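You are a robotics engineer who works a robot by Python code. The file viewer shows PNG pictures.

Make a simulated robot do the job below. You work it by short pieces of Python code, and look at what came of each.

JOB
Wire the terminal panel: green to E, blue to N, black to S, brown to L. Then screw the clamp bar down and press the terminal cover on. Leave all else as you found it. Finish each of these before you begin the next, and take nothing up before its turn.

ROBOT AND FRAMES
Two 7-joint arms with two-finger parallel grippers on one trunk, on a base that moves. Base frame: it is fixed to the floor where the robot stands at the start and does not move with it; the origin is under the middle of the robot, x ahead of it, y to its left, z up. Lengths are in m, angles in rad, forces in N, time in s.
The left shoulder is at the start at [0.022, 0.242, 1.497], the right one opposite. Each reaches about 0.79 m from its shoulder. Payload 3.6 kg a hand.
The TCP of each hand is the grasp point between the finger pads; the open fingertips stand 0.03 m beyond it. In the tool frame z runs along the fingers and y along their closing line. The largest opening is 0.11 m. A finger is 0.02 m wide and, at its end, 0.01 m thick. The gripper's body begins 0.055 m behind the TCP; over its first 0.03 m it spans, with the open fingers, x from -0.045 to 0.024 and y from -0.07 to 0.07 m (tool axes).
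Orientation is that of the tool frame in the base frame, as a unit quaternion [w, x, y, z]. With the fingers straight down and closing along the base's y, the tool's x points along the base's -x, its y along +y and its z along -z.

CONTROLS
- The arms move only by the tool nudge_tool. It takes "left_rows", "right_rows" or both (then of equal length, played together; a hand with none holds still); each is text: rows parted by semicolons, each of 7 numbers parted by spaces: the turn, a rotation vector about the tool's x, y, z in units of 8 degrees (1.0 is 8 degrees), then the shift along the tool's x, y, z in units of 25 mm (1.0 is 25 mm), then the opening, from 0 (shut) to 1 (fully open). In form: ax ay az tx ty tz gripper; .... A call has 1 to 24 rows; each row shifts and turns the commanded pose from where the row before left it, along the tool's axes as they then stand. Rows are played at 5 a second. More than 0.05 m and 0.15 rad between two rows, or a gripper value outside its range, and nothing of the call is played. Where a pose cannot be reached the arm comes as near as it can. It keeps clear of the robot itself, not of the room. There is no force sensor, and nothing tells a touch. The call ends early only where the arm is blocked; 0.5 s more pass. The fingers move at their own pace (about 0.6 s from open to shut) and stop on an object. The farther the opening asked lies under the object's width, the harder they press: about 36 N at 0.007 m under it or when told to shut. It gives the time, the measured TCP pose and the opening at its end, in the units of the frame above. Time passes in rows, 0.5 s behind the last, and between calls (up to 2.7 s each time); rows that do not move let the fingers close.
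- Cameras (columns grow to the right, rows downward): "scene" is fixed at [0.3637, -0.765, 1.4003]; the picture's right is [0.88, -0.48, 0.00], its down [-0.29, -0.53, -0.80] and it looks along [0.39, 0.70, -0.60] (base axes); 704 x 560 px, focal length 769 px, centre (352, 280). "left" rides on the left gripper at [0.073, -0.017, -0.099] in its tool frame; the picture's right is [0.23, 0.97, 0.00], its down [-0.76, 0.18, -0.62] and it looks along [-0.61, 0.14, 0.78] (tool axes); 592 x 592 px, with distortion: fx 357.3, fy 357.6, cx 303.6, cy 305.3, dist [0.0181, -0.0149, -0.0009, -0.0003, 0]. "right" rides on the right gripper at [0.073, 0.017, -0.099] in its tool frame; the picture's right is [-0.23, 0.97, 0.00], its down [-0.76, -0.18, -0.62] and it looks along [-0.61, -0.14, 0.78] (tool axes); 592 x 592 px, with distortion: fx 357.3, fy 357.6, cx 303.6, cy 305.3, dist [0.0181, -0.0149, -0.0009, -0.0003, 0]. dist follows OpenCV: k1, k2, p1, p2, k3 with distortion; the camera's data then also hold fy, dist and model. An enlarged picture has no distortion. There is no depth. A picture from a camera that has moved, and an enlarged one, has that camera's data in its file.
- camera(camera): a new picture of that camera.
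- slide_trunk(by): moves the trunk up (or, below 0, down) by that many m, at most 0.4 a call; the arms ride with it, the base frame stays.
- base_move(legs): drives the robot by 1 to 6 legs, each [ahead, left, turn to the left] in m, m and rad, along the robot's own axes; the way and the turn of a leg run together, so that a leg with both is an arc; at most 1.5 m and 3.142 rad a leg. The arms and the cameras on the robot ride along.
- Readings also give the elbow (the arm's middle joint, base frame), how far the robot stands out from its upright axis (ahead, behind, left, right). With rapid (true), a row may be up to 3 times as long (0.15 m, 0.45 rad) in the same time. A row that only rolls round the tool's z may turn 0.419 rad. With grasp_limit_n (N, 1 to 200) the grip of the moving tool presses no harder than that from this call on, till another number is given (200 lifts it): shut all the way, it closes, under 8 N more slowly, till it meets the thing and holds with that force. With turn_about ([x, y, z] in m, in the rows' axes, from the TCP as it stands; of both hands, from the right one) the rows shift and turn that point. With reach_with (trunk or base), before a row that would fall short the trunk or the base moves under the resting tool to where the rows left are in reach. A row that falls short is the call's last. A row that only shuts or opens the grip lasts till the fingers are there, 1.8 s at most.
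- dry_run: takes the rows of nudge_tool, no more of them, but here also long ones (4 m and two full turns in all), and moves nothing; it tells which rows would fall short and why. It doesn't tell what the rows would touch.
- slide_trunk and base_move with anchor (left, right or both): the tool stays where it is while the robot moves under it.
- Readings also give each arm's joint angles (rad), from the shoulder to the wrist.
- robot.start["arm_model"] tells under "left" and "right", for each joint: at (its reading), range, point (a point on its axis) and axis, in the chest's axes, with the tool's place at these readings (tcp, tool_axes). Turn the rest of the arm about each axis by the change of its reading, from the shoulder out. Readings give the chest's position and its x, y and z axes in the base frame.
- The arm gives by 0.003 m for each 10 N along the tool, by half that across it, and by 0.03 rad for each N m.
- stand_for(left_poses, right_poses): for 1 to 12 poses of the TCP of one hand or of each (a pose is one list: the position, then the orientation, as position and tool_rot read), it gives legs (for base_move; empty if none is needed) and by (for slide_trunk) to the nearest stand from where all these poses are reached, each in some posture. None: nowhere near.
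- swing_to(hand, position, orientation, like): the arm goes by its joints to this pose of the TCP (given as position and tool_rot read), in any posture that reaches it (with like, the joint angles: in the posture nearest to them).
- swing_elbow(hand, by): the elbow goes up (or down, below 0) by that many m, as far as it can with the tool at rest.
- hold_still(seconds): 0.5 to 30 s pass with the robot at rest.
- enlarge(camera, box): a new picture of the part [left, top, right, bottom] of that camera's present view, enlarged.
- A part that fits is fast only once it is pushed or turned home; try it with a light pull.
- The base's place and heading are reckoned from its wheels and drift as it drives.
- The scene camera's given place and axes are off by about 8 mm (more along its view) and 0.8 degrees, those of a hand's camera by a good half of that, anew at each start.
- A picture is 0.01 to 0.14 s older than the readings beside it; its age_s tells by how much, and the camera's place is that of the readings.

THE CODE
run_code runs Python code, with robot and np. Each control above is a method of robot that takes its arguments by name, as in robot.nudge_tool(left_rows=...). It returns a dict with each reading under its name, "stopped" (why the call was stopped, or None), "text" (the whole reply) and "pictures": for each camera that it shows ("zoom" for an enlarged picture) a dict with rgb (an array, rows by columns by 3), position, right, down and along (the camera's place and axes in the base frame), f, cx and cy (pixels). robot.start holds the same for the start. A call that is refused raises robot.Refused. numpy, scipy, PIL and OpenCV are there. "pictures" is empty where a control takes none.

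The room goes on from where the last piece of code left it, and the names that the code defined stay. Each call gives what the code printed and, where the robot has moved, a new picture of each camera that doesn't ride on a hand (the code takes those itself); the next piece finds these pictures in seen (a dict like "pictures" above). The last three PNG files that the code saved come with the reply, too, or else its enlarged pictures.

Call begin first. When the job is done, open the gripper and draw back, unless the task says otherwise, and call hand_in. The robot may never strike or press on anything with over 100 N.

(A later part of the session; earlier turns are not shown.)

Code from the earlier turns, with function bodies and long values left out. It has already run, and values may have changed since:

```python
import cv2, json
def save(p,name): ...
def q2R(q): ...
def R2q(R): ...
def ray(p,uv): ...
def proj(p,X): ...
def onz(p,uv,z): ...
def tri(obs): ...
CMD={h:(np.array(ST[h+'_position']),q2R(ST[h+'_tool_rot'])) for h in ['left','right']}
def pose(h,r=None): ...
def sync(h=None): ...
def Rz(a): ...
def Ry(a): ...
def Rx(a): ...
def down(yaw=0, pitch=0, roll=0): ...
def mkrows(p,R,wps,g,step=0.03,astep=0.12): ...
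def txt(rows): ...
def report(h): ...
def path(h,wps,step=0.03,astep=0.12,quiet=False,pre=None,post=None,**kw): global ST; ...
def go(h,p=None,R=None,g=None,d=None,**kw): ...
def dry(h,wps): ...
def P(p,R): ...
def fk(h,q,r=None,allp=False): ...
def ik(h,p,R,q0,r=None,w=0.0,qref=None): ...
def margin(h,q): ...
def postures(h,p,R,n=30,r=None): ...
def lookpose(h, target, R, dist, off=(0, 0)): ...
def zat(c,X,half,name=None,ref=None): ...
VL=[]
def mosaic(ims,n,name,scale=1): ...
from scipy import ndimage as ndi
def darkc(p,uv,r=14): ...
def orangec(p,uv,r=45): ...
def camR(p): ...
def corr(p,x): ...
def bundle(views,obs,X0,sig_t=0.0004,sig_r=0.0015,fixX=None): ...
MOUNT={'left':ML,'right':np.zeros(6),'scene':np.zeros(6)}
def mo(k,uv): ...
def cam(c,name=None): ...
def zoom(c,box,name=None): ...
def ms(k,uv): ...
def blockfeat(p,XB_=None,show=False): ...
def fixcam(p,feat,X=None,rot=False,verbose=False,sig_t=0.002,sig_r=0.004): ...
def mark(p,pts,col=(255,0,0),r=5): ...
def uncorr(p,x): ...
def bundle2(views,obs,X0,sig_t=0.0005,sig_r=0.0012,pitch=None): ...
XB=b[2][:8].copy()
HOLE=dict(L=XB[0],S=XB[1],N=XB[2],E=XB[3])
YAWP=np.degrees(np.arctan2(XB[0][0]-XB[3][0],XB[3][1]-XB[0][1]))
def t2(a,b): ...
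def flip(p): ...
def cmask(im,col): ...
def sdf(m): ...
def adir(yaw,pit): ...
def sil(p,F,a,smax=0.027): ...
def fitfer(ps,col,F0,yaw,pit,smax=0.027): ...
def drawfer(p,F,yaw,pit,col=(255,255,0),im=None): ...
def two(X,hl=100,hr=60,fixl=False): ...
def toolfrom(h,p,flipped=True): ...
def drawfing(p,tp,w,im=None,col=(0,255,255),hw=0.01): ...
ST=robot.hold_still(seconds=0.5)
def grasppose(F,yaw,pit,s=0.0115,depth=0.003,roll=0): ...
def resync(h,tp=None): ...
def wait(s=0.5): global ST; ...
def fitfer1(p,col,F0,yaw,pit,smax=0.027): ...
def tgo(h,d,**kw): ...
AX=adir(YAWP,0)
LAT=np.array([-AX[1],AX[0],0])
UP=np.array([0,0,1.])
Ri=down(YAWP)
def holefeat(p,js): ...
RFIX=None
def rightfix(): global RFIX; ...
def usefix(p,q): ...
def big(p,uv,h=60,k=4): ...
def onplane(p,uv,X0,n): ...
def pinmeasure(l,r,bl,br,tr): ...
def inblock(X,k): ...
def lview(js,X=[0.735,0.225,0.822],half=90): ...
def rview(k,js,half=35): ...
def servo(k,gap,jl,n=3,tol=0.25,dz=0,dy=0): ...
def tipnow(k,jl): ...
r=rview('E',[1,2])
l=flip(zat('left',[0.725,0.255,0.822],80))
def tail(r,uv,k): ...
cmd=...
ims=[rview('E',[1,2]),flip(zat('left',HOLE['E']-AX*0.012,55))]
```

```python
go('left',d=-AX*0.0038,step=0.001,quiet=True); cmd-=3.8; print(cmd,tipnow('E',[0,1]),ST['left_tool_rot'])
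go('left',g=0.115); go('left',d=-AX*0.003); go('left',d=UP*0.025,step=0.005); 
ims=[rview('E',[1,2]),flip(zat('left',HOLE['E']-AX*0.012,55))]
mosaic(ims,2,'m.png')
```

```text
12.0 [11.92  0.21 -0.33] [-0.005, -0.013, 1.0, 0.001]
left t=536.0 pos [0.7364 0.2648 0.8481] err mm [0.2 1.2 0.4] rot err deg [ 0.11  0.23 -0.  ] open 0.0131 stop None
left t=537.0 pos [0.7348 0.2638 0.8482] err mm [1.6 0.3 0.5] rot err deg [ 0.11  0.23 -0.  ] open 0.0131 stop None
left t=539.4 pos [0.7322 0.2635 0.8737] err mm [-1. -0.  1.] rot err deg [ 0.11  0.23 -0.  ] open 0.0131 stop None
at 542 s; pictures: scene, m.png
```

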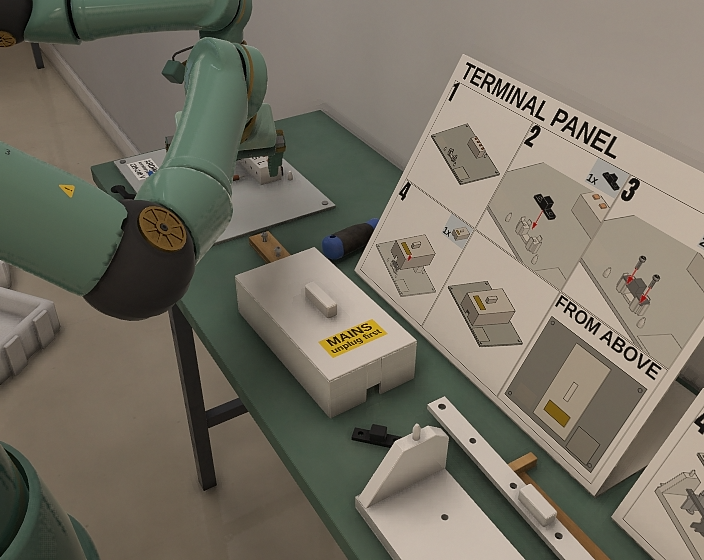

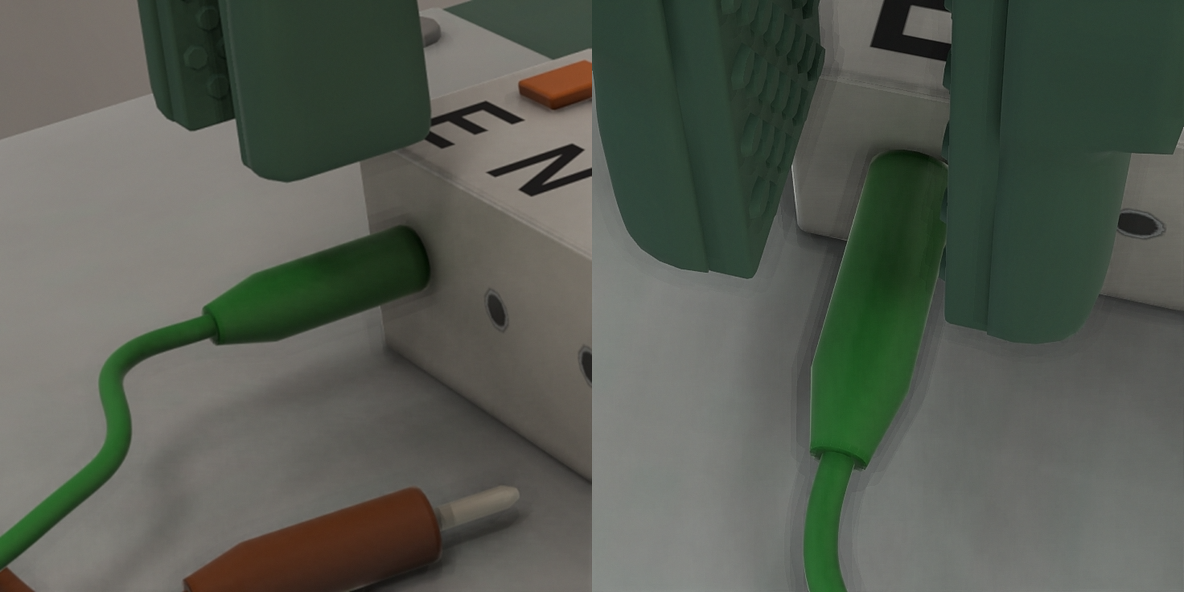

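```python
go('left',d=-UP*0.025,step=0.005,quiet=True); go('left',g=0,grasp_limit_n=25); wait()
t0=tipnow('E',[0,1]); print(0,t0,ST['left_tool_rot']); c=0
for i in range(4):
    go('left',d=-AX*0.001,step=0.001,quiet=True); c-=1; t=tipnow('E',[0,1]); print(c,t-t0,ST['left_tool_rot'])
    if t[0]-t0[0]<-1.5: break
ims=[rview('E',[1,2]),flip(zat('left',HOLE['E']-AX*0.012,55))]
mosaic(ims,2,'m.png')
```

```text
left t=547.6 pos [0.7344 0.265  0.848 ] err mm [1.2 1.5 0.3] rot err deg [ 0.11  0.46 -0.  ] open 0.007 stop None
0 [ 9.79  0.27 -0.64] [-0.006, -0.014, 1.0, 0.001]
-1 [ 0.01 -0.02  0.04] [-0.005, -0.014, 1.0, 0.001]
-2 [-0.53 -0.01  0.2 ] [-0.003, -0.014, 1.0, 0.001]
-3 [-2.34 -0.05  0.09] [0.0, -0.014, 1.0, 0.001]
at 558 s; pictures: scene, m.png
```

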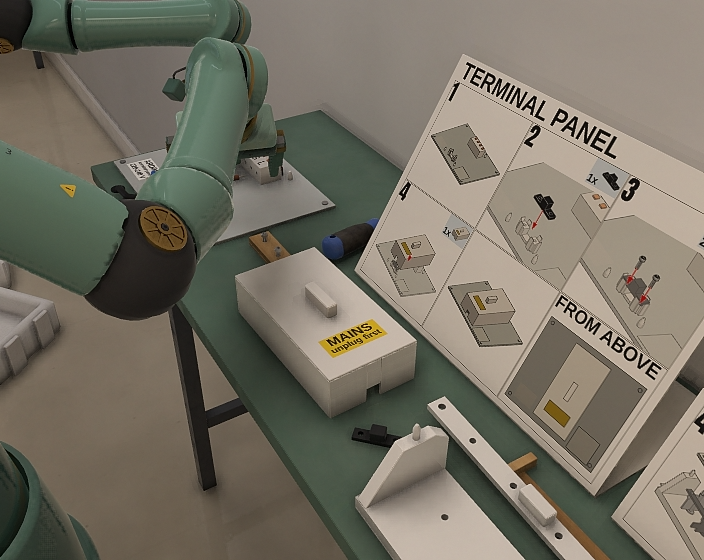

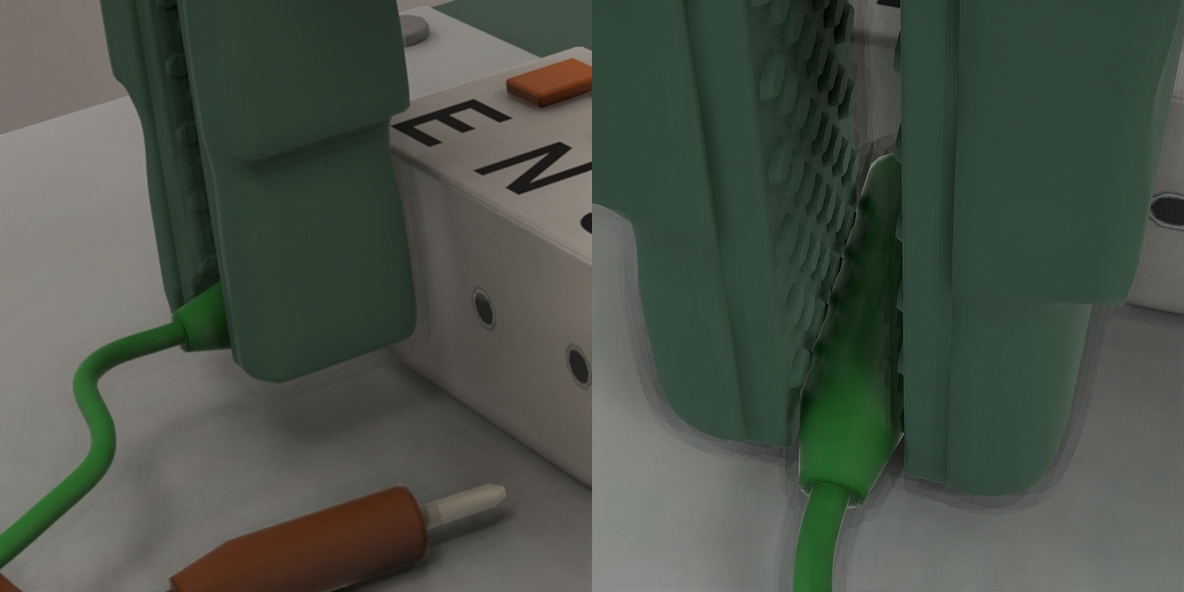

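```python
go('left',d=AX*0.003,step=0.001,quiet=True,grasp_limit_n=36); c+=3; t=tipnow('E',[0,1]); print(c,t-t0,ST['left_tool_rot'])
for i in range(6):
    go('left',d=AX*0.001,step=0.001,quiet=True); c+=1; t=tipnow('E',[0,1]); print(c,t-t0,ST['left_tool_rot'],ST['left_position'])
ims=[rview('E',[1,2]),flip(zat('left',HOLE['E']-AX*0.012,55))]
mosaic(ims,2,'m.png')
```

```text
0 [-2.63 -0.02  0.28] [-0.005, -0.014, 1.0, 0.002]
1 [-2.6  -0.04  0.24] [-0.005, -0.014, 1.0, 0.002] [0.7322, 0.2647, 0.8467]
2 [-1.01 -0.07  0.06] [-0.006, -0.014, 1.0, 0.002] [0.7324, 0.2657, 0.8479]
3 [-0.14 -0.04  0.21] [-0.006, -0.014, 1.0, 0.002] [0.7335, 0.2647, 0.848]
4 [-0.09 -0.06  0.16] [-0.006, -0.014, 1.0, 0.002] [0.7336, 0.2647, 0.848]
5 [-0.06 -0.09  0.1 ] [-0.007, -0.014, 1.0, 0.003] [0.7336, 0.2647, 0.848]
6 [-0.17 -0.09  0.07] [-0.009, -0.013, 1.0, 0.002] [0.7337, 0.2647, 0.848]
at 578 s; pictures: scene, m.png
```

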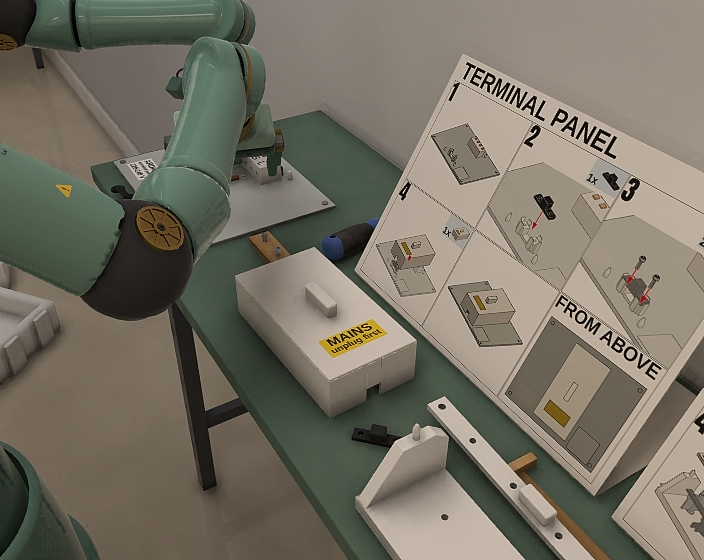

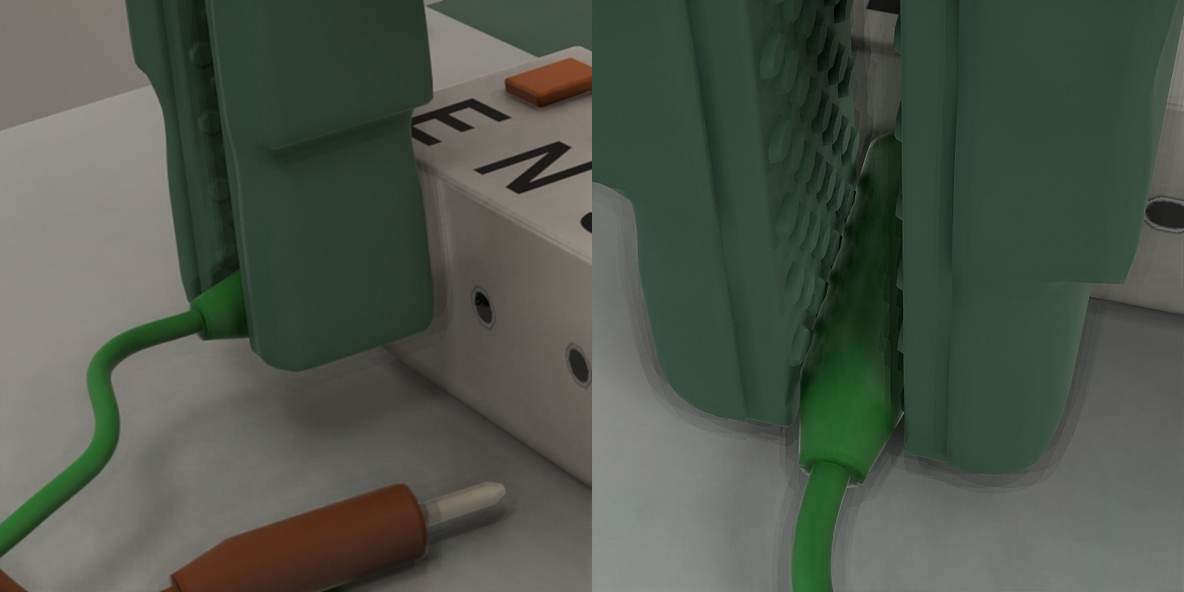

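```python
go('left',d=-AX*0.004,step=0.001,quiet=True); print(tipnow('E',[0,1])-t0)
go('left',g=0.115,quiet=True); go('left',d=-AX*0.002+UP*0.03,step=0.005,quiet=True)
go('left',[0.675,0.25,0.89],down(YAWP),g=0.6,step=0.01); wait()
l=flip(zat('left',[0.67,0.25,0.812],150)); r=flip(usefix(zat('right',[0.68,0.25,0.815],90),RFIX))
mosaic([l,r],2,'m.png')
```

```text
[ 0.12 -0.11 -0.01]
left t=589.1 pos [0.6749 0.2502 0.8914] err mm [-0.1  0.2  1.4] rot err deg [-0.12  0.23  0.04] open 0.0661 stop None
at 593 s; pictures: scene, m.png
```

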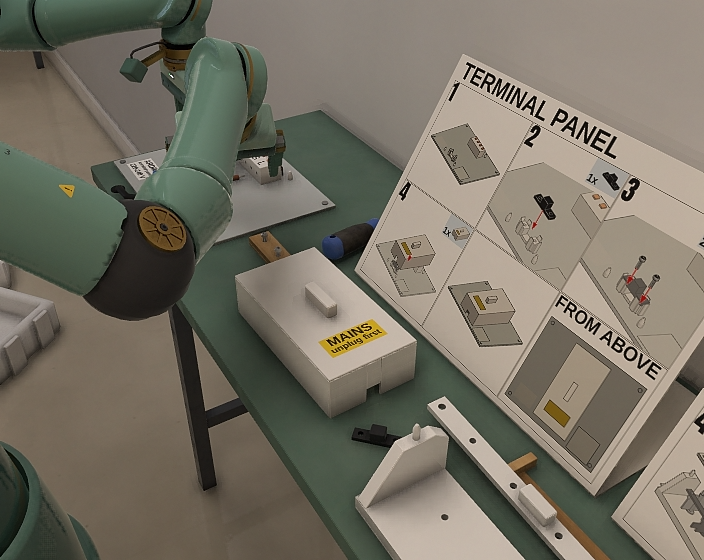

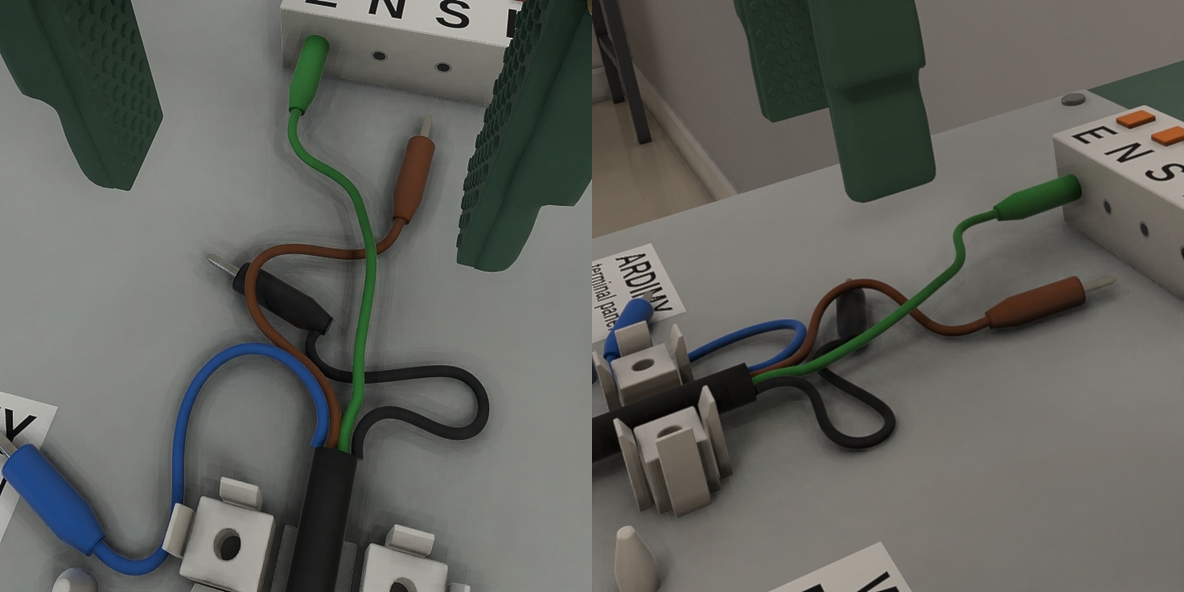

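```python
Bf0=onz(l,(18,462),0.8095); Bb0=onz(l,(97,545),0.8095); print(Bf0,Bb0,np.linalg.norm(Bf0-Bb0)); yb=np.degrees(np.arctan2(*(Bf0-Bb0)[[1,0]])); print(yb)
r=flip(usefix(zat('right',Bf0,45),RFIX))
go('left',Bf0-adir(yb,0)*0.0125+[0,0,0.065],down(yb),g=0.2,step=0.01); wait()
l=flip(zat('left',Bf0-adir(yb,0)*0.0125,85))
r=flip(usefix(zat('right',Bf0,45),RFIX))
G=fitfer([l,r],'blue',Bf0,yb,0); print(G)
mosaic([drawfer(l,*G[:3]),drawfer(r,*G[:3])],2,'m.png')
```

```text
[0.6173 0.3008 0.8095] [0.6075 0.2765 0.8095] 0.026253408342289248
67.92582172385436
left t=599.7 pos [0.6114 0.291  0.8747] err mm [-1.2  1.8  0.2] rot err deg [0.   0.   0.06] open 0.0221 stop None
(array([0.6178, 0.3033, 0.809 ]), np.float64(64.8069340799242), np.float64(4.278337341816252), np.float64(0.2225921142170887))
at 603 s; pictures: scene, m.png
```

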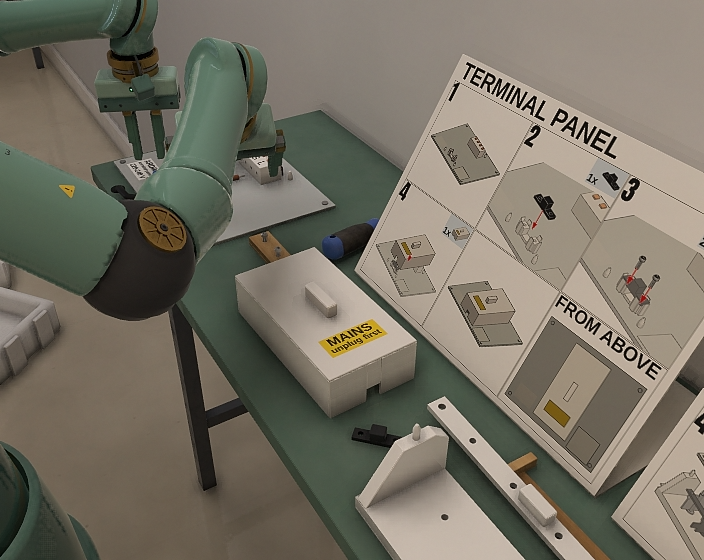

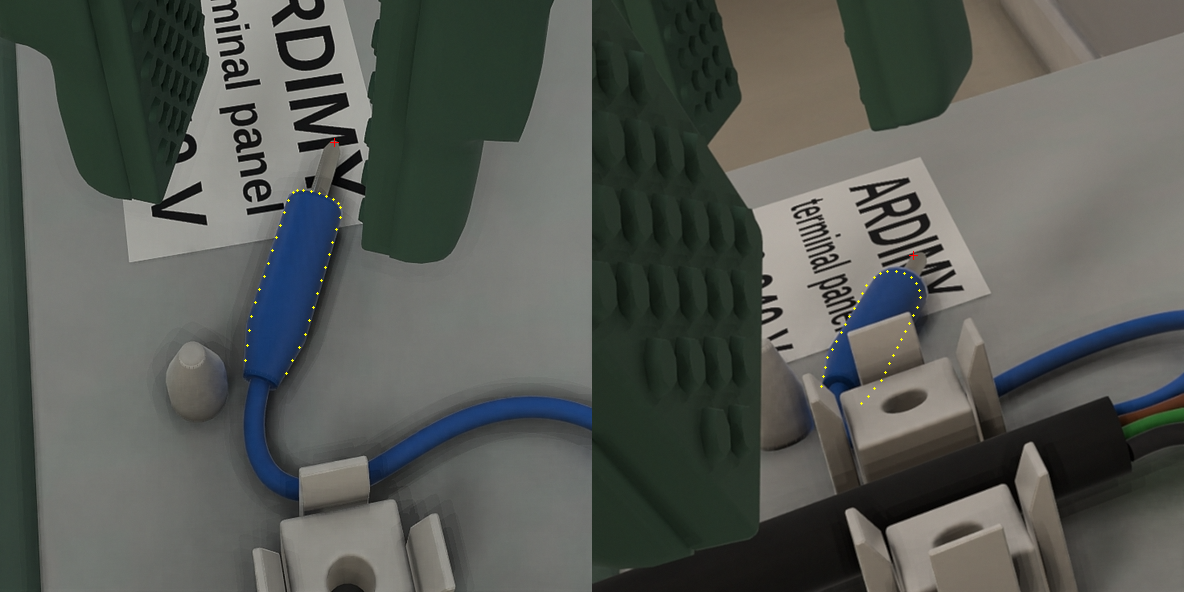

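```python
def approach(col,F,yaw,s=0.013,g=0.14,above=0.012,pit=0,depth=0.0033,n=2,smax=0.027):
    pg,Rg=grasppose(F,yaw,pit,s,depth)
    go('left',pg+UP*above,Rg,g=g,step=0.005,astep=0.06,quiet=True); wait()
    for it in range(n):
        l=flip(zat('left',F-adir(yaw,pit)*0.012,85)); tp=toolfrom('left',l)
        G1=fitfer1(l,col,F,yaw,pit,smax); pg,Rg=grasppose(*G1[:3],s,depth)
        d=pg+UP*above-tp[0]; print(G1[0],np.round(G1[1:],2),(d*1000).round(1))
        F,yaw=G1[0],G1[1]
        go('left',R=Rg,d=d*(1 if it==0 else 0.5),step=0.003,quiet=True); wait()
    l=flip(zat('left',F-adir(yaw,pit)*0.012,85))
    return G1,l
G1,l0=approach('blue',np.array([0.6175,0.3025,0.8095]),66)
go('left',d=-UP*0.012,step=0.003); wait()
l=flip(zat('left',G1[0]-adir(G1[1],0)*0.012,85))
mosaic([drawfer(l0,*G1[:3]),l],2,'m.png')
```

```text
[0.6186 0.3018 0.8095] [64.42  0.    0.15] [ 0.8 -1.9  0.9]
[0.6197 0.3004 0.8095] [63.6   0.    0.15] [ 0.9 -0.8  0.3]
left t=617.7 pos [0.6128 0.2887 0.8365] err mm [-0.6  0.3 -0.8] rot err deg [ 0.13  0.22 -0.09] open 0.0147 stop None
at 620 s; pictures: scene, m.png
```

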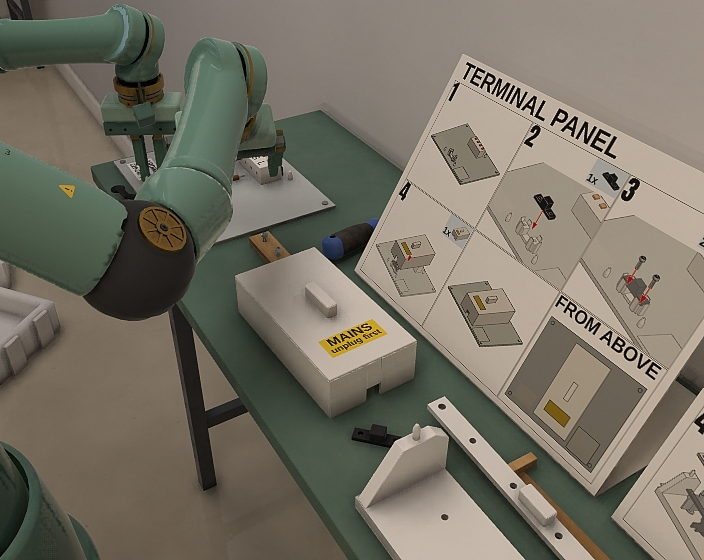

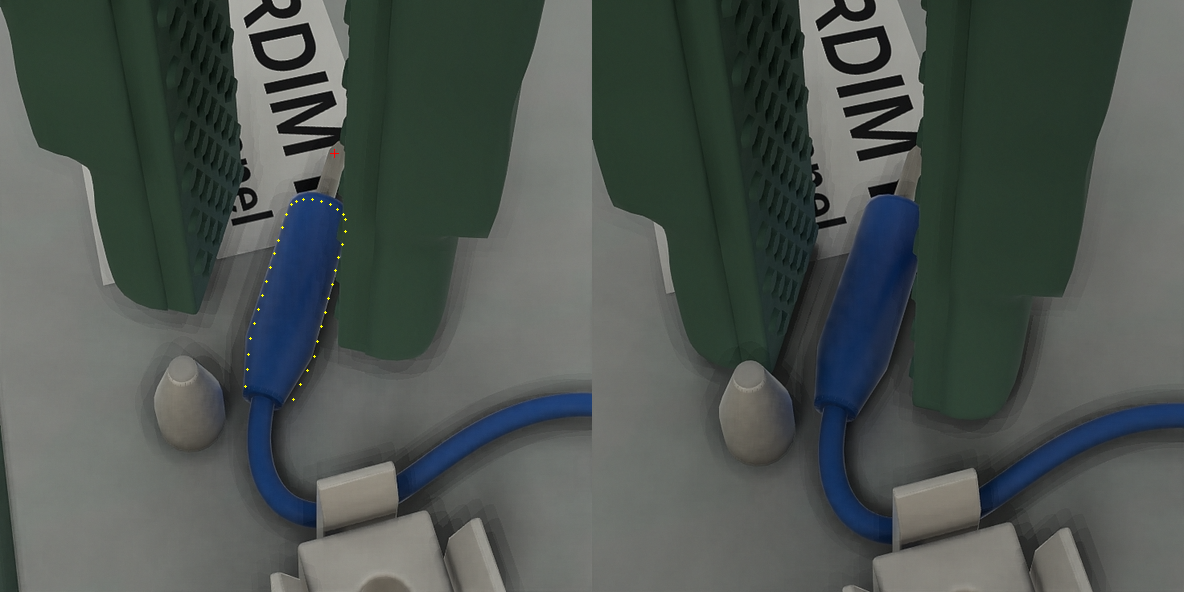

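```python
go('left',g=0,grasp_limit_n=30); wait()
p0=CMD['left'][0]
path('left',[(p0+[0.004,0.004,0.008],CMD['left'][1]),([0.645,0.295,0.852],down(45)),([0.68,0.28,0.862],down(15))],step=0.005,astep=0.06); wait()
l0=flip(zat('left',[0.665,0.26,0.815],150))
PT=np.array([-0.0235,0.0005,0.0265])
go('left',HOLE['N']-AX*0.008+UP*0.012-Ri@PT,Ri,step=0.004,astep=0.05); wait()
rightfix()
l=flip(zat('left',[0.722,0.225,0.826],105)); l=fixcam(l,holefeat(l,[0]))
r=flip(usefix(zat('right',[0.722,0.245,0.828],40),RFIX))
mosaic([mark(l,proj(l,XB[:4])),mark(r,proj(r,XB[:4])),l0],2,'m.png')
```

```text
left t=624.0 pos [0.6126 0.2885 0.8361] err mm [-0.8  0.1 -1.2] rot err deg [ 0.13  0.22 -0.09] open 0.0068 stop None
left t=629.0 pos [0.6798 0.2795 0.8617] err mm [-0.2 -0.5 -0.3] rot err deg [-0.03  0.23  0.06] open 0.0068 stop None
left t=634.3 pos [0.7136 0.2452 0.8611] err mm [-1.8  1.7  1. ] rot err deg [-0.23  0.11  0.27] open 0.0068 stop None
fix 7 pts, shift mm [-0.13  1.16 -0.56] rms px 0.21
at 639 s; pictures: scene, m.png
```

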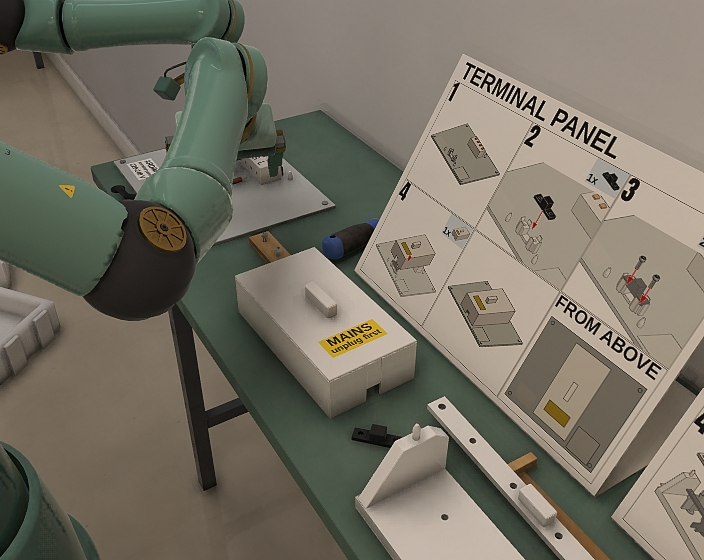

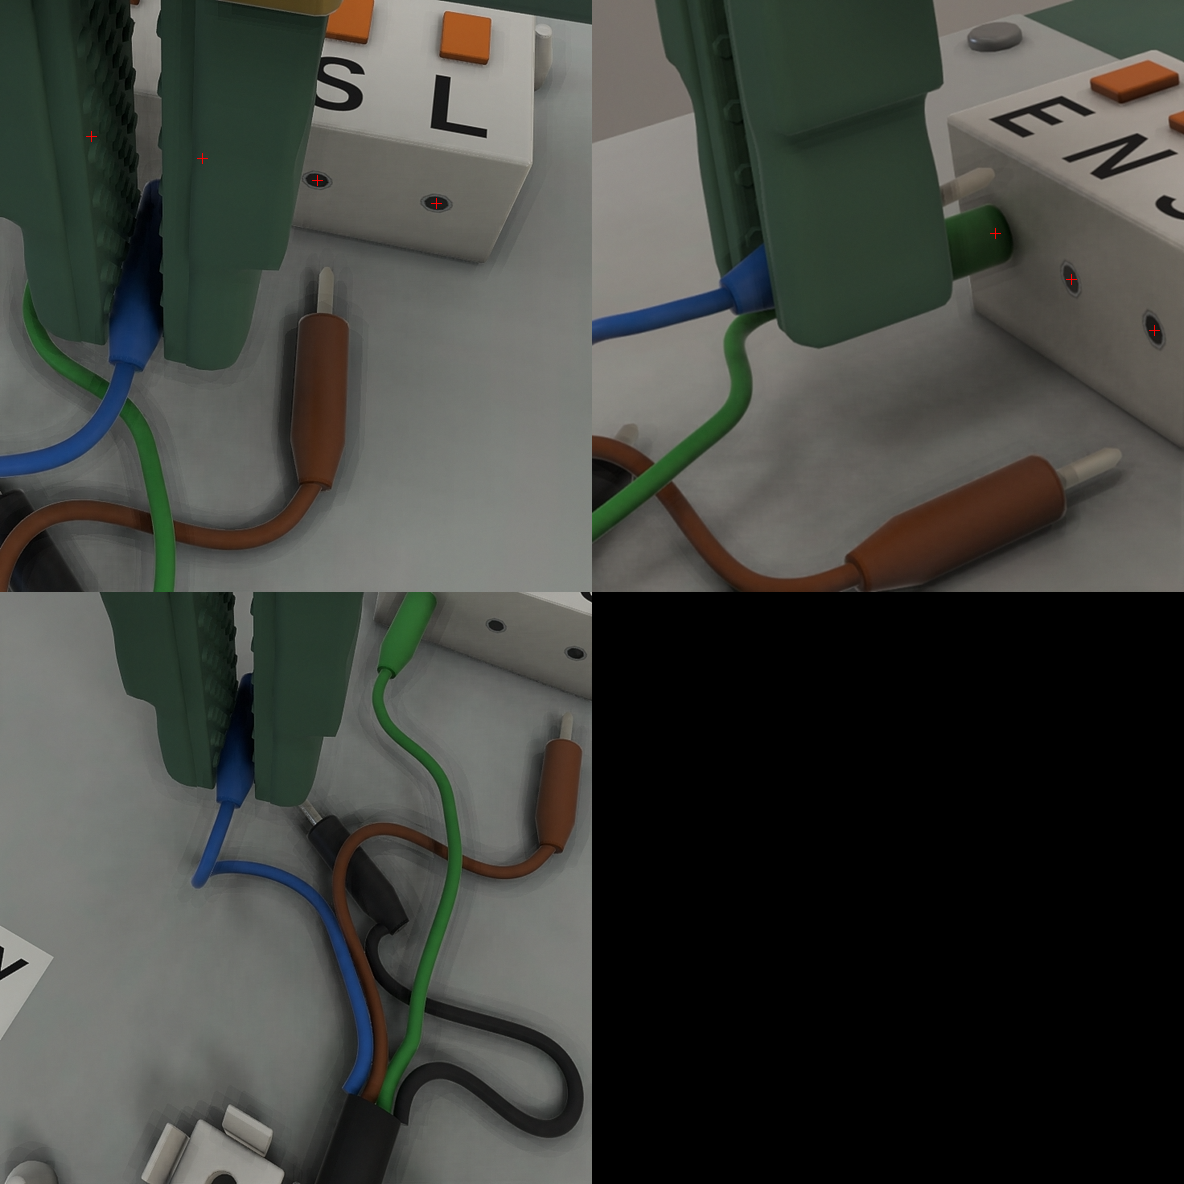

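```python
def letterc(p,X):
    sc=p['f']/np.linalg.norm(X-p['position'])/1000; u=proj(p,X)[0]
    c=np.array([X+AX*a*0.0085+LAT*b_*0.008 for a,b_ in ((-1,-1),(1,-1),(1,1),(-1,1))]); uv=proj(p,c)
    H,W=p['rgb'].shape[:2]
    if uv.min()<0 or uv[:,0].max()>=W or uv[:,1].max()>=H: return None
    M=np.zeros((H,W),np.uint8); cv2.fillPoly(M,[np.round(uv).astype(np.int32)],1)
    im=p['rgb'].astype(float); g=im.mean(2); w=np.percentile(g[M>0],75)
    m=(g<0.55*w)&(im[...,0]-im[...,2]<25); lab,n=ndi.label(m)
    if n==0: return None
    cnt=np.bincount(lab[M>0],minlength=n+1); cnt[0]=0; k=cnt.argmax()
    if cnt[k]<0.97*(lab==k).sum() or cnt[k]<10: return None
    return np.array(ndi.center_of_mass(lab==k))[::-1]
VF=[]
for v in VL: z=corr(v['zoom'],MOUNT['left']); VF.append(fixcam(z,blockfeat(z),rot=True))
XL=[]
for j in range(4):
    X=XB[j]+AX*0.011+UP*0.014; ob=[(z,letterc(z,X)) for z in VF]; ob=[x for x in ob if x[1] is not None]
    X,e=tri(ob); XL.append(X); print(X,len(ob),e.max())
XB=np.vstack([XB[:8],XL])
def feats(p,js):
    out=holefeat(p,[j for j in js if j<4])
    for j in js:
        if j>=8:
            c=letterc(p,XB[j])
            if c is not None: out[j]=c
    return out
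def lview(js,X=None,half=90,verbose=False):
    X=np.mean(XB[js],0) if X is None else X
    l=flip(zat('left',X,half)); f=feats(l,js); 
    if len(f)<len(js): print('missing',set(js)-set(f))
    return fixcam(l,f,verbose=verbose)
l=fixcam(l,feats(l,[0,1,8]),verbose=True)
PT,PB=pinmeasure(l,r,(125,364),(727,298),(993,175))
```

```text
[0.7559 0.2067 0.8359] 9 4.499523942903385e-05
[0.7567 0.2252 0.8359] 9 5.3540881144000686e-05
[0.7563 0.2452 0.8358] 9 3.053355321181647e-05
[0.7556 0.266  0.8358] 9 5.713860630626692e-05
fix 3 pts, shift mm [ 0.51 -0.07 -0.66] rms px 0.12
back tool [0.0131 0.0005 0.0261] [0.0001 0.0001] tip tool [-0.0247  0.0005  0.0218] len 0.03803682642638177 pitch 6.312895783849246
at 639 s; pictures: none, as the robot has not moved
```

```python
def levelR(PT,PB):
    a=PT-PB; return down(YAWP,-np.degrees(np.arctan2(-a[2],-a[0])))
Ri=levelR(PT,PB); print(Ri@(PT-PB))
path('left',[(HOLE['N']-AX*0.006+UP*0.010-Ri@PT,Ri),(HOLE['N']-AX*0.006-Ri@PT,Ri)],step=0.003,astep=0.04); wait()
l=lview([0,8],[0.724,0.226,0.824],105,verbose=True); r=rview('N',[1,2],40)
tp=toolfrom('left',l); print(inblock(tp[0]+tp[1]@PT,'N'))
mosaic([mark(l,proj(l,np.vstack([XB[:4],tp[0]+tp[1]@PB]))),mark(r,proj(r,np.vstack([XB[:4],tp[0]+tp[1]@PT,tp[0]+tp[1]@PB])))],2,'m.png')
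```

```text
[0.038 0.001 0.   ]
left t=644.1 pos [0.7165 0.2437 0.8459] err mm [-2.3  0.1 -0.1] rot err deg [ 0.2   0.03 -0.09] open 0.0068 stop None
missing {8}
fix 1 pts, shift mm [-0.27  0.09 -0.19] rms px 0.00
[-6.9   0.   -0.46]
at 648 s; pictures: scene, m.png
```

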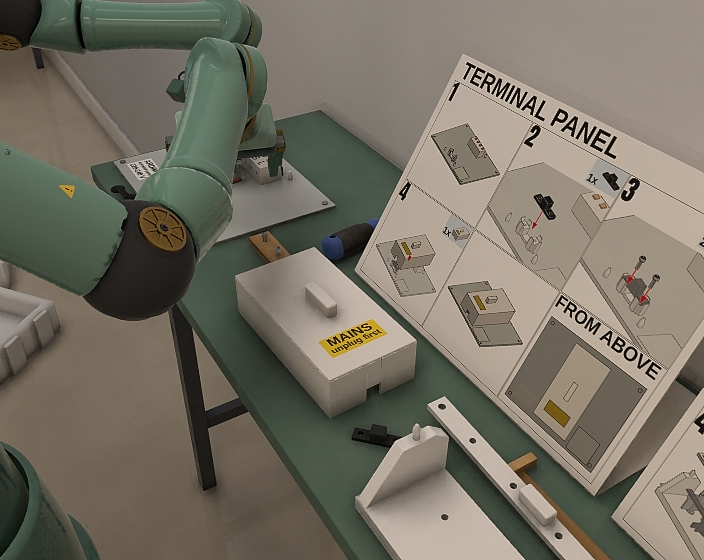

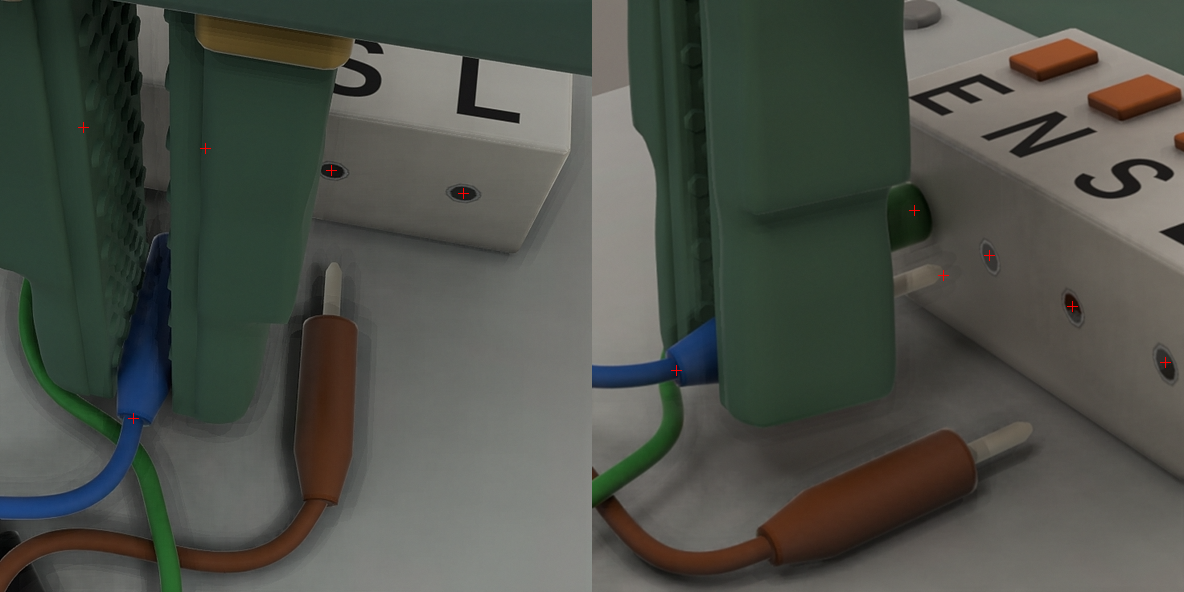

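```python
def cmdtip(k): return inblock(CMD['left'][0]+CMD['left'][1]@PT,k)
def closein(k,jl,gaps=(4.5,3.5,2.5,1.5),tn=None):
    tn=tn or tipnow
    B=[]; bias=np.zeros(3)
    for g in gaps:
        d=np.array([-g,0,0])-bias-cmdtip(k)
        go('left',d=(AX*d[0]+LAT*d[1]+UP*d[2])/1000,step=0.002,quiet=True)
        t=tn(k,jl); B.append(t-cmdtip(k)); bias=np.mean(B,0); print('gap',g,t,'bias',bias.round(2))
    return bias
def push(k,jl,bias,depths,tn=None,maxlag=4.5):
    tn=tn or tipnow
    for g in depths:
        d=np.array([g,0,0])-bias-cmdtip(k)
        go('left',d=(AX*d[0]+LAT*d[1]+UP*d[2])/1000,step=0.001,quiet=True)
        t=tn(k,jl); print('ask',g,t,ST['left_tool_rot'],ST['left_opening'])
        if g-t[0]>maxlag: break
bias=closein('N',[0,1]); push('N',[0,1],bias,[2.5])
mosaic([flip(zat('left',HOLE['N']-AX*0.015,70)),rview('N',[0,1])],2,'m.png')
```

```text
gap 4.5 [-6.79 -0.08  0.32] bias [-2.29 -0.08  0.32]
gap 3.5 [-2.88  0.81 -0.51] bias [-1.98  0.33  0.06]
gap 2.5 [-1.62  0.28  0.02] bias [-1.69  0.42  0.07]
gap 1.5 [-1.64  0.29  0.11] bias [-1.72  0.49  0.1 ]
ask 2.5 [ 2.16  0.09 -0.38] [-0.056, -0.014, 0.998, 0.002] 0.0068
at 664 s; pictures: scene, m.png
```

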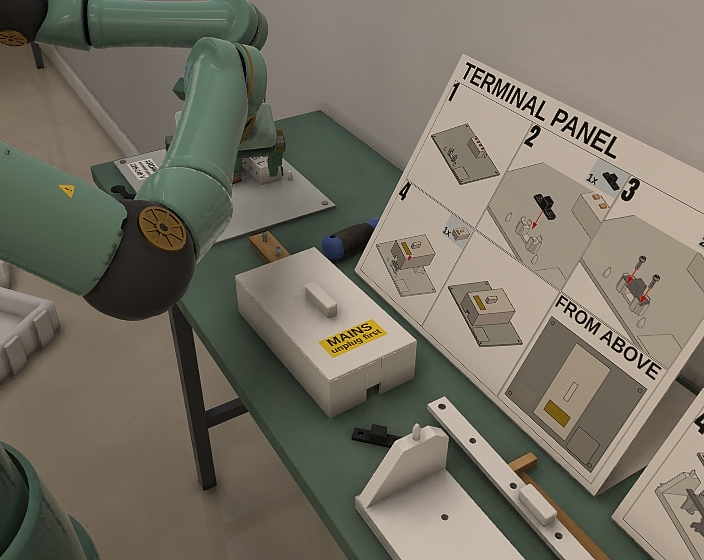

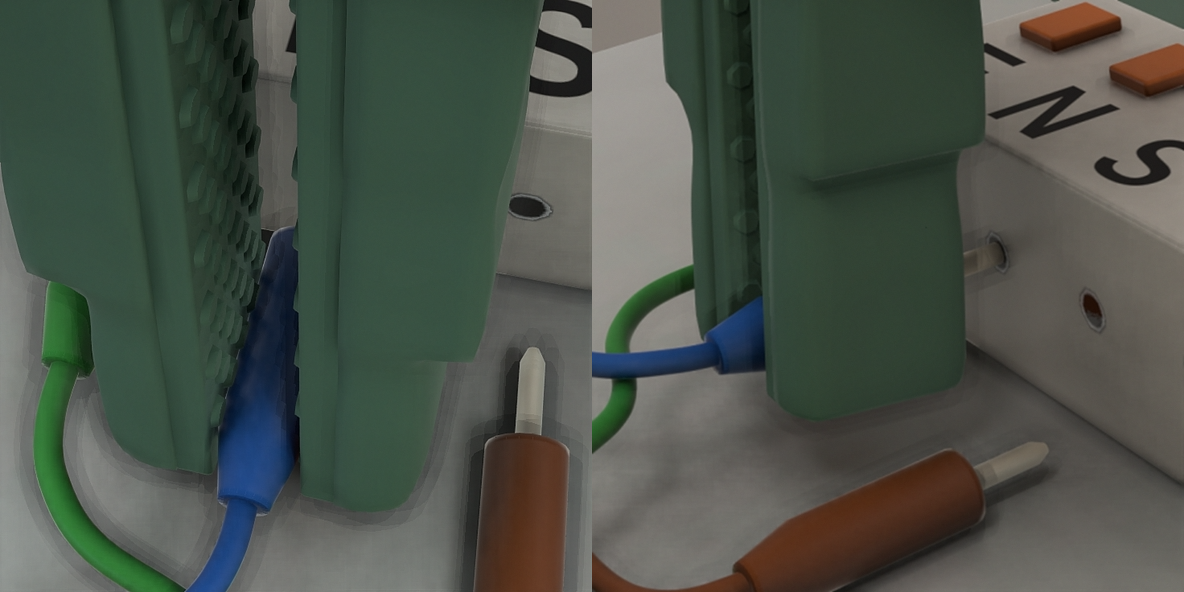

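```python
push('N',[0,1],bias,[6,9,12,14,15,16])
mosaic([flip(zat('left',HOLE['N']-AX*0.015,70)),rview('N',[0,1])],2,'m.png')
```

```text
ask 6 [ 5.18  0.13 -0.34] [-0.057, -0.013, 0.998, 0.002] 0.0068
ask 9 [ 6.85  0.16 -0.3 ] [-0.059, -0.012, 0.998, 0.003] 0.0068
ask 12 [ 9.11  0.14 -0.41] [-0.059, -0.012, 0.998, 0.003] 0.0068
ask 14 [11.57  0.12 -0.42] [-0.059, -0.012, 0.998, 0.003] 0.0068
ask 15 [11.58  0.12 -0.45] [-0.059, -0.012, 0.998, 0.003] 0.0068
ask 16 [11.59  0.1  -0.47] [-0.061, -0.012, 0.998, 0.002] 0.0068
at 684 s; pictures: scene, m.png
```

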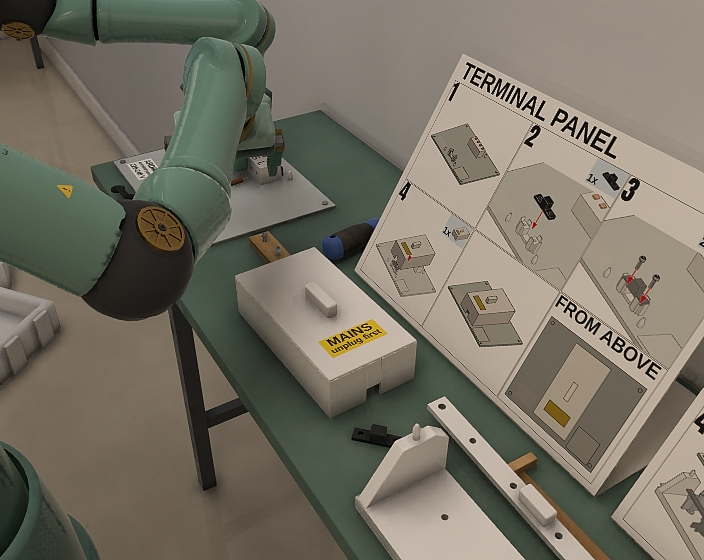

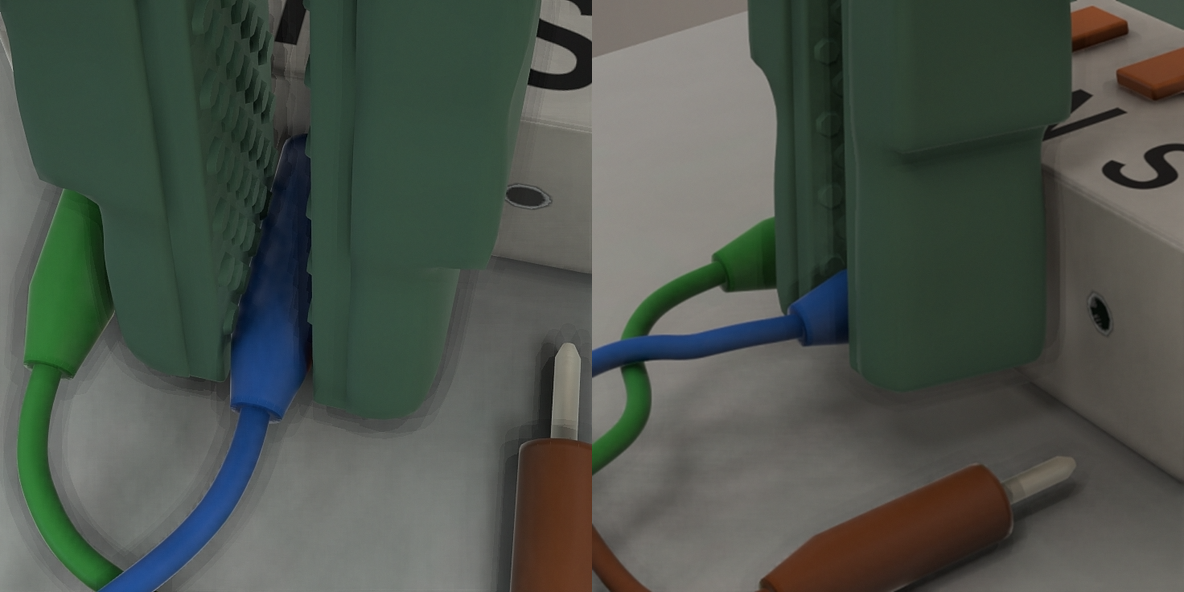

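```python
def release():
    go('left',d=-AX*0.0035,step=0.001,quiet=True)
    go('left',g=0.1,quiet=True); go('left',d=-AX*0.001+UP*0.012,step=0.003,quiet=True); go('left',d=-AX*0.003+UP*0.02,step=0.005,quiet=True)
release()
go('left',[0.69,0.24,0.885],down(YAWP),g=0.8,step=0.01); wait()
rightfix()
l=flip(zat('left',[0.69,0.24,0.812],135)); r=flip(usefix(zat('right',[0.69,0.24,0.815],80),RFIX))
r2=rview('N',[0,1],35)
mosaic([l,r,r2],2,'m.png')
```

```text
left t=694.2 pos [0.6905 0.2408 0.8869] err mm [0.5 0.8 1.9] rot err deg [ 0.11  0.   -0.08] open 0.088 stop None
fix 6 pts, shift mm [0.56 0.26 0.96] rms px 0.19
at 700 s; pictures: scene, m.png
```

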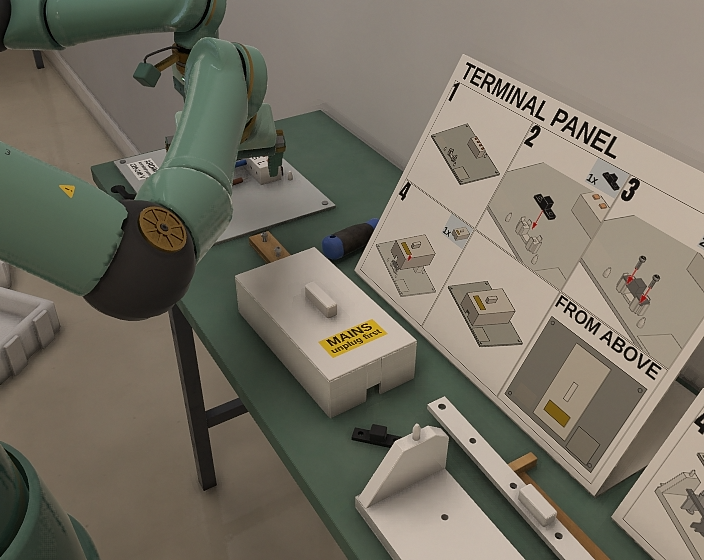

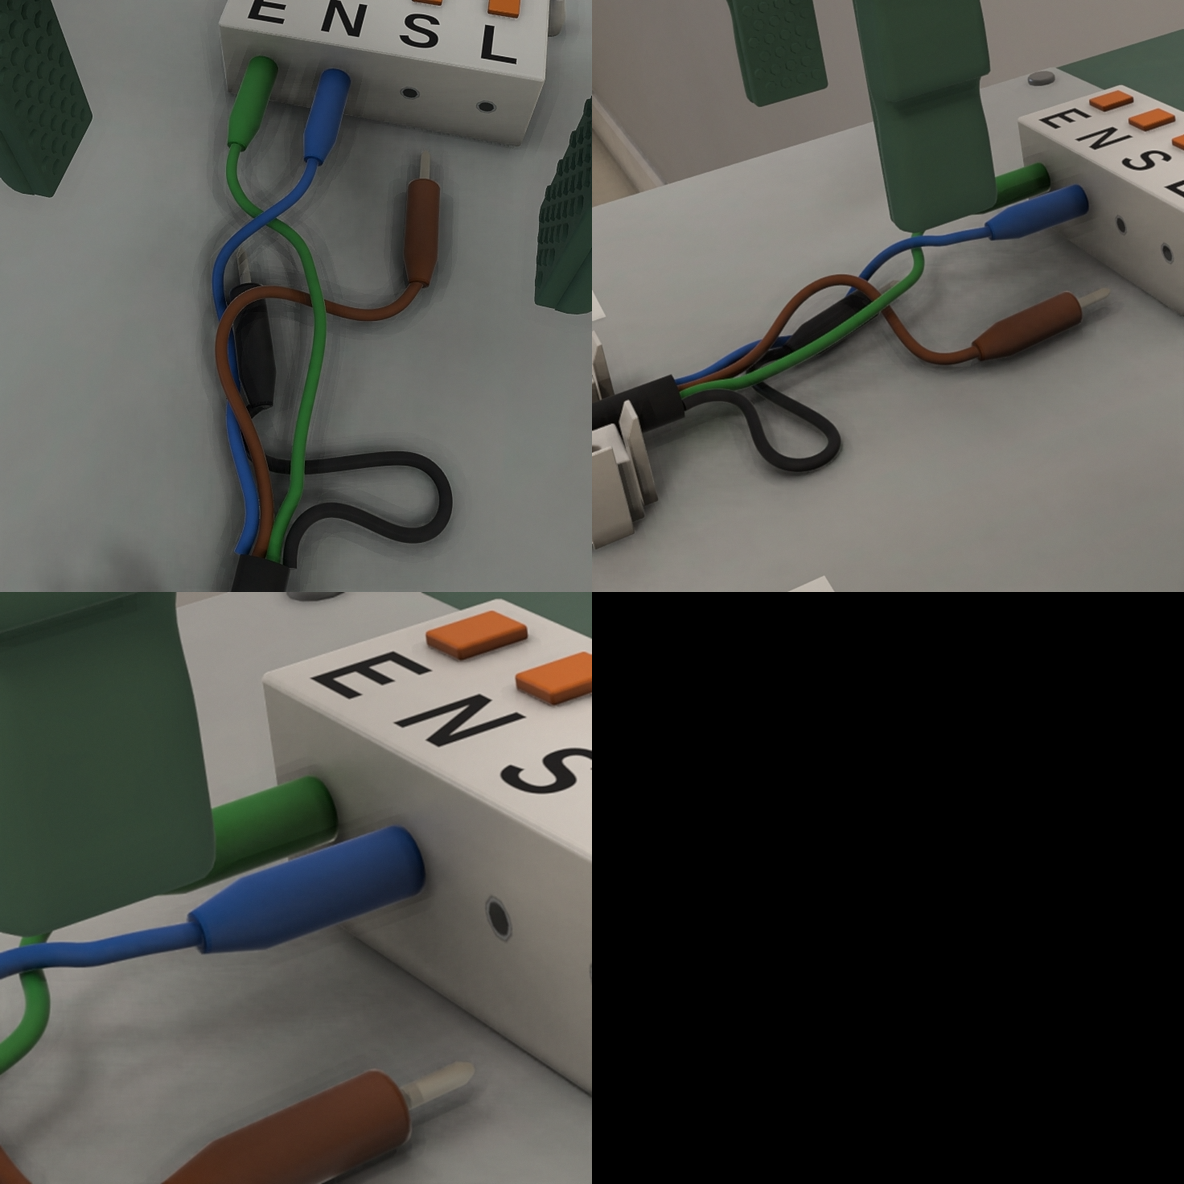

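```python
def epi(l,r,uv,col,zs=np.arange(0.805,0.84,0.0002)):
    D=sdf(cmask(r['rgb'],col)); X=np.array([onz(l,uv,z) for z in zs]); q=proj(r,X)
    d=ndi.map_coordinates(D,[q[:,1],q[:,0]],order=1,mode='nearest')
    lab,n=ndi.label(d<0); return [X[lab==k+1].mean(0).round(4) for k in range(n)]
for uv in [(315,463),(350,461),(385,459),(410,460),(445,500),(410,535),(335,510),(293,545)]: print('black',uv,epi(l,r,uv,'black'))
for uv in [(285,515),(299,465),(308,400),(320,330),(312,270)]: print('green',uv,epi(l,r,uv,'green'))
for uv in [(258,470),(235,400),(223,350),(260,293),(360,314),(400,305)]: print('brown',uv,epi(l,r,uv,'brown'))
print(onz(l,(262,408),0.8095),onz(l,(246,288),0.8095))
z=flip(zat('left',[0.66,0.225,0.81],75)); z2=flip(usefix(zat('right',[0.66,0.225,0.81],45),RFIX)); mosaic([z,z2],2,'m.png')
```

```text
black (315, 463) [array([0.6575, 0.227 , 0.8078]), array([0.6552, 0.2264, 0.8183])]
black (350, 461) [array([0.6597, 0.22  , 0.8077]), array([0.6563, 0.2199, 0.8228])]
black (385, 459) [array([0.662 , 0.2131, 0.8078]), array([0.6572, 0.2136, 0.8271])]
black (410, 460) [array([0.663 , 0.208 , 0.8081]), array([0.659 , 0.2089, 0.8241]), array([0.6577, 0.2092, 0.8292]), array([0.6572, 0.2093, 0.8315])]
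black (445, 500) [array([0.6577, 0.1997, 0.8069]), array([0.6547, 0.2011, 0.8207]), array([0.6522, 0.2023, 0.8322])]
black (410, 535) [array([0.6484, 0.206 , 0.8145]), array([0.6467, 0.2068, 0.8247]), array([0.646 , 0.207 , 0.8283]), array([0.6456, 0.2072, 0.831 ])]
black (335, 510) [array([0.6496, 0.2209, 0.8108]), array([0.6485, 0.2208, 0.817 ]), array([0.6478, 0.2207, 0.8206]), array([0.6473, 0.2207, 0.8236])]
black (293, 545) [array([0.6412, 0.2271, 0.8145])]
green (285, 515) [array([0.6456, 0.2299, 0.8147])]
green (299, 465) [array([0.655 , 0.2297, 0.8136])]
green (308, 400) [array([0.6674, 0.2311, 0.8146])]
green (320, 330) [array([0.6814, 0.2321, 0.8177])]
green (312, 270) [array([0.694 , 0.2371, 0.8188])]
brown (258, 470) [array([0.6521, 0.2374, 0.8133])]
brown (235, 400) [array([0.6636, 0.2459, 0.8142])]
brown (223, 350) [array([0.672 , 0.2511, 0.8174])]
brown (260, 293) [array([0.6867, 0.2474, 0.8163])]
brown (360, 314) [array([0.6889, 0.2246, 0.8134]), array([0.6835, 0.2241, 0.8266])]
brown (400, 305) [array([0.6954, 0.2162, 0.8086])]
[0.6647 0.2406 0.8095] [0.6898 0.2521 0.8095]
at 705 s; pictures: m.png
```

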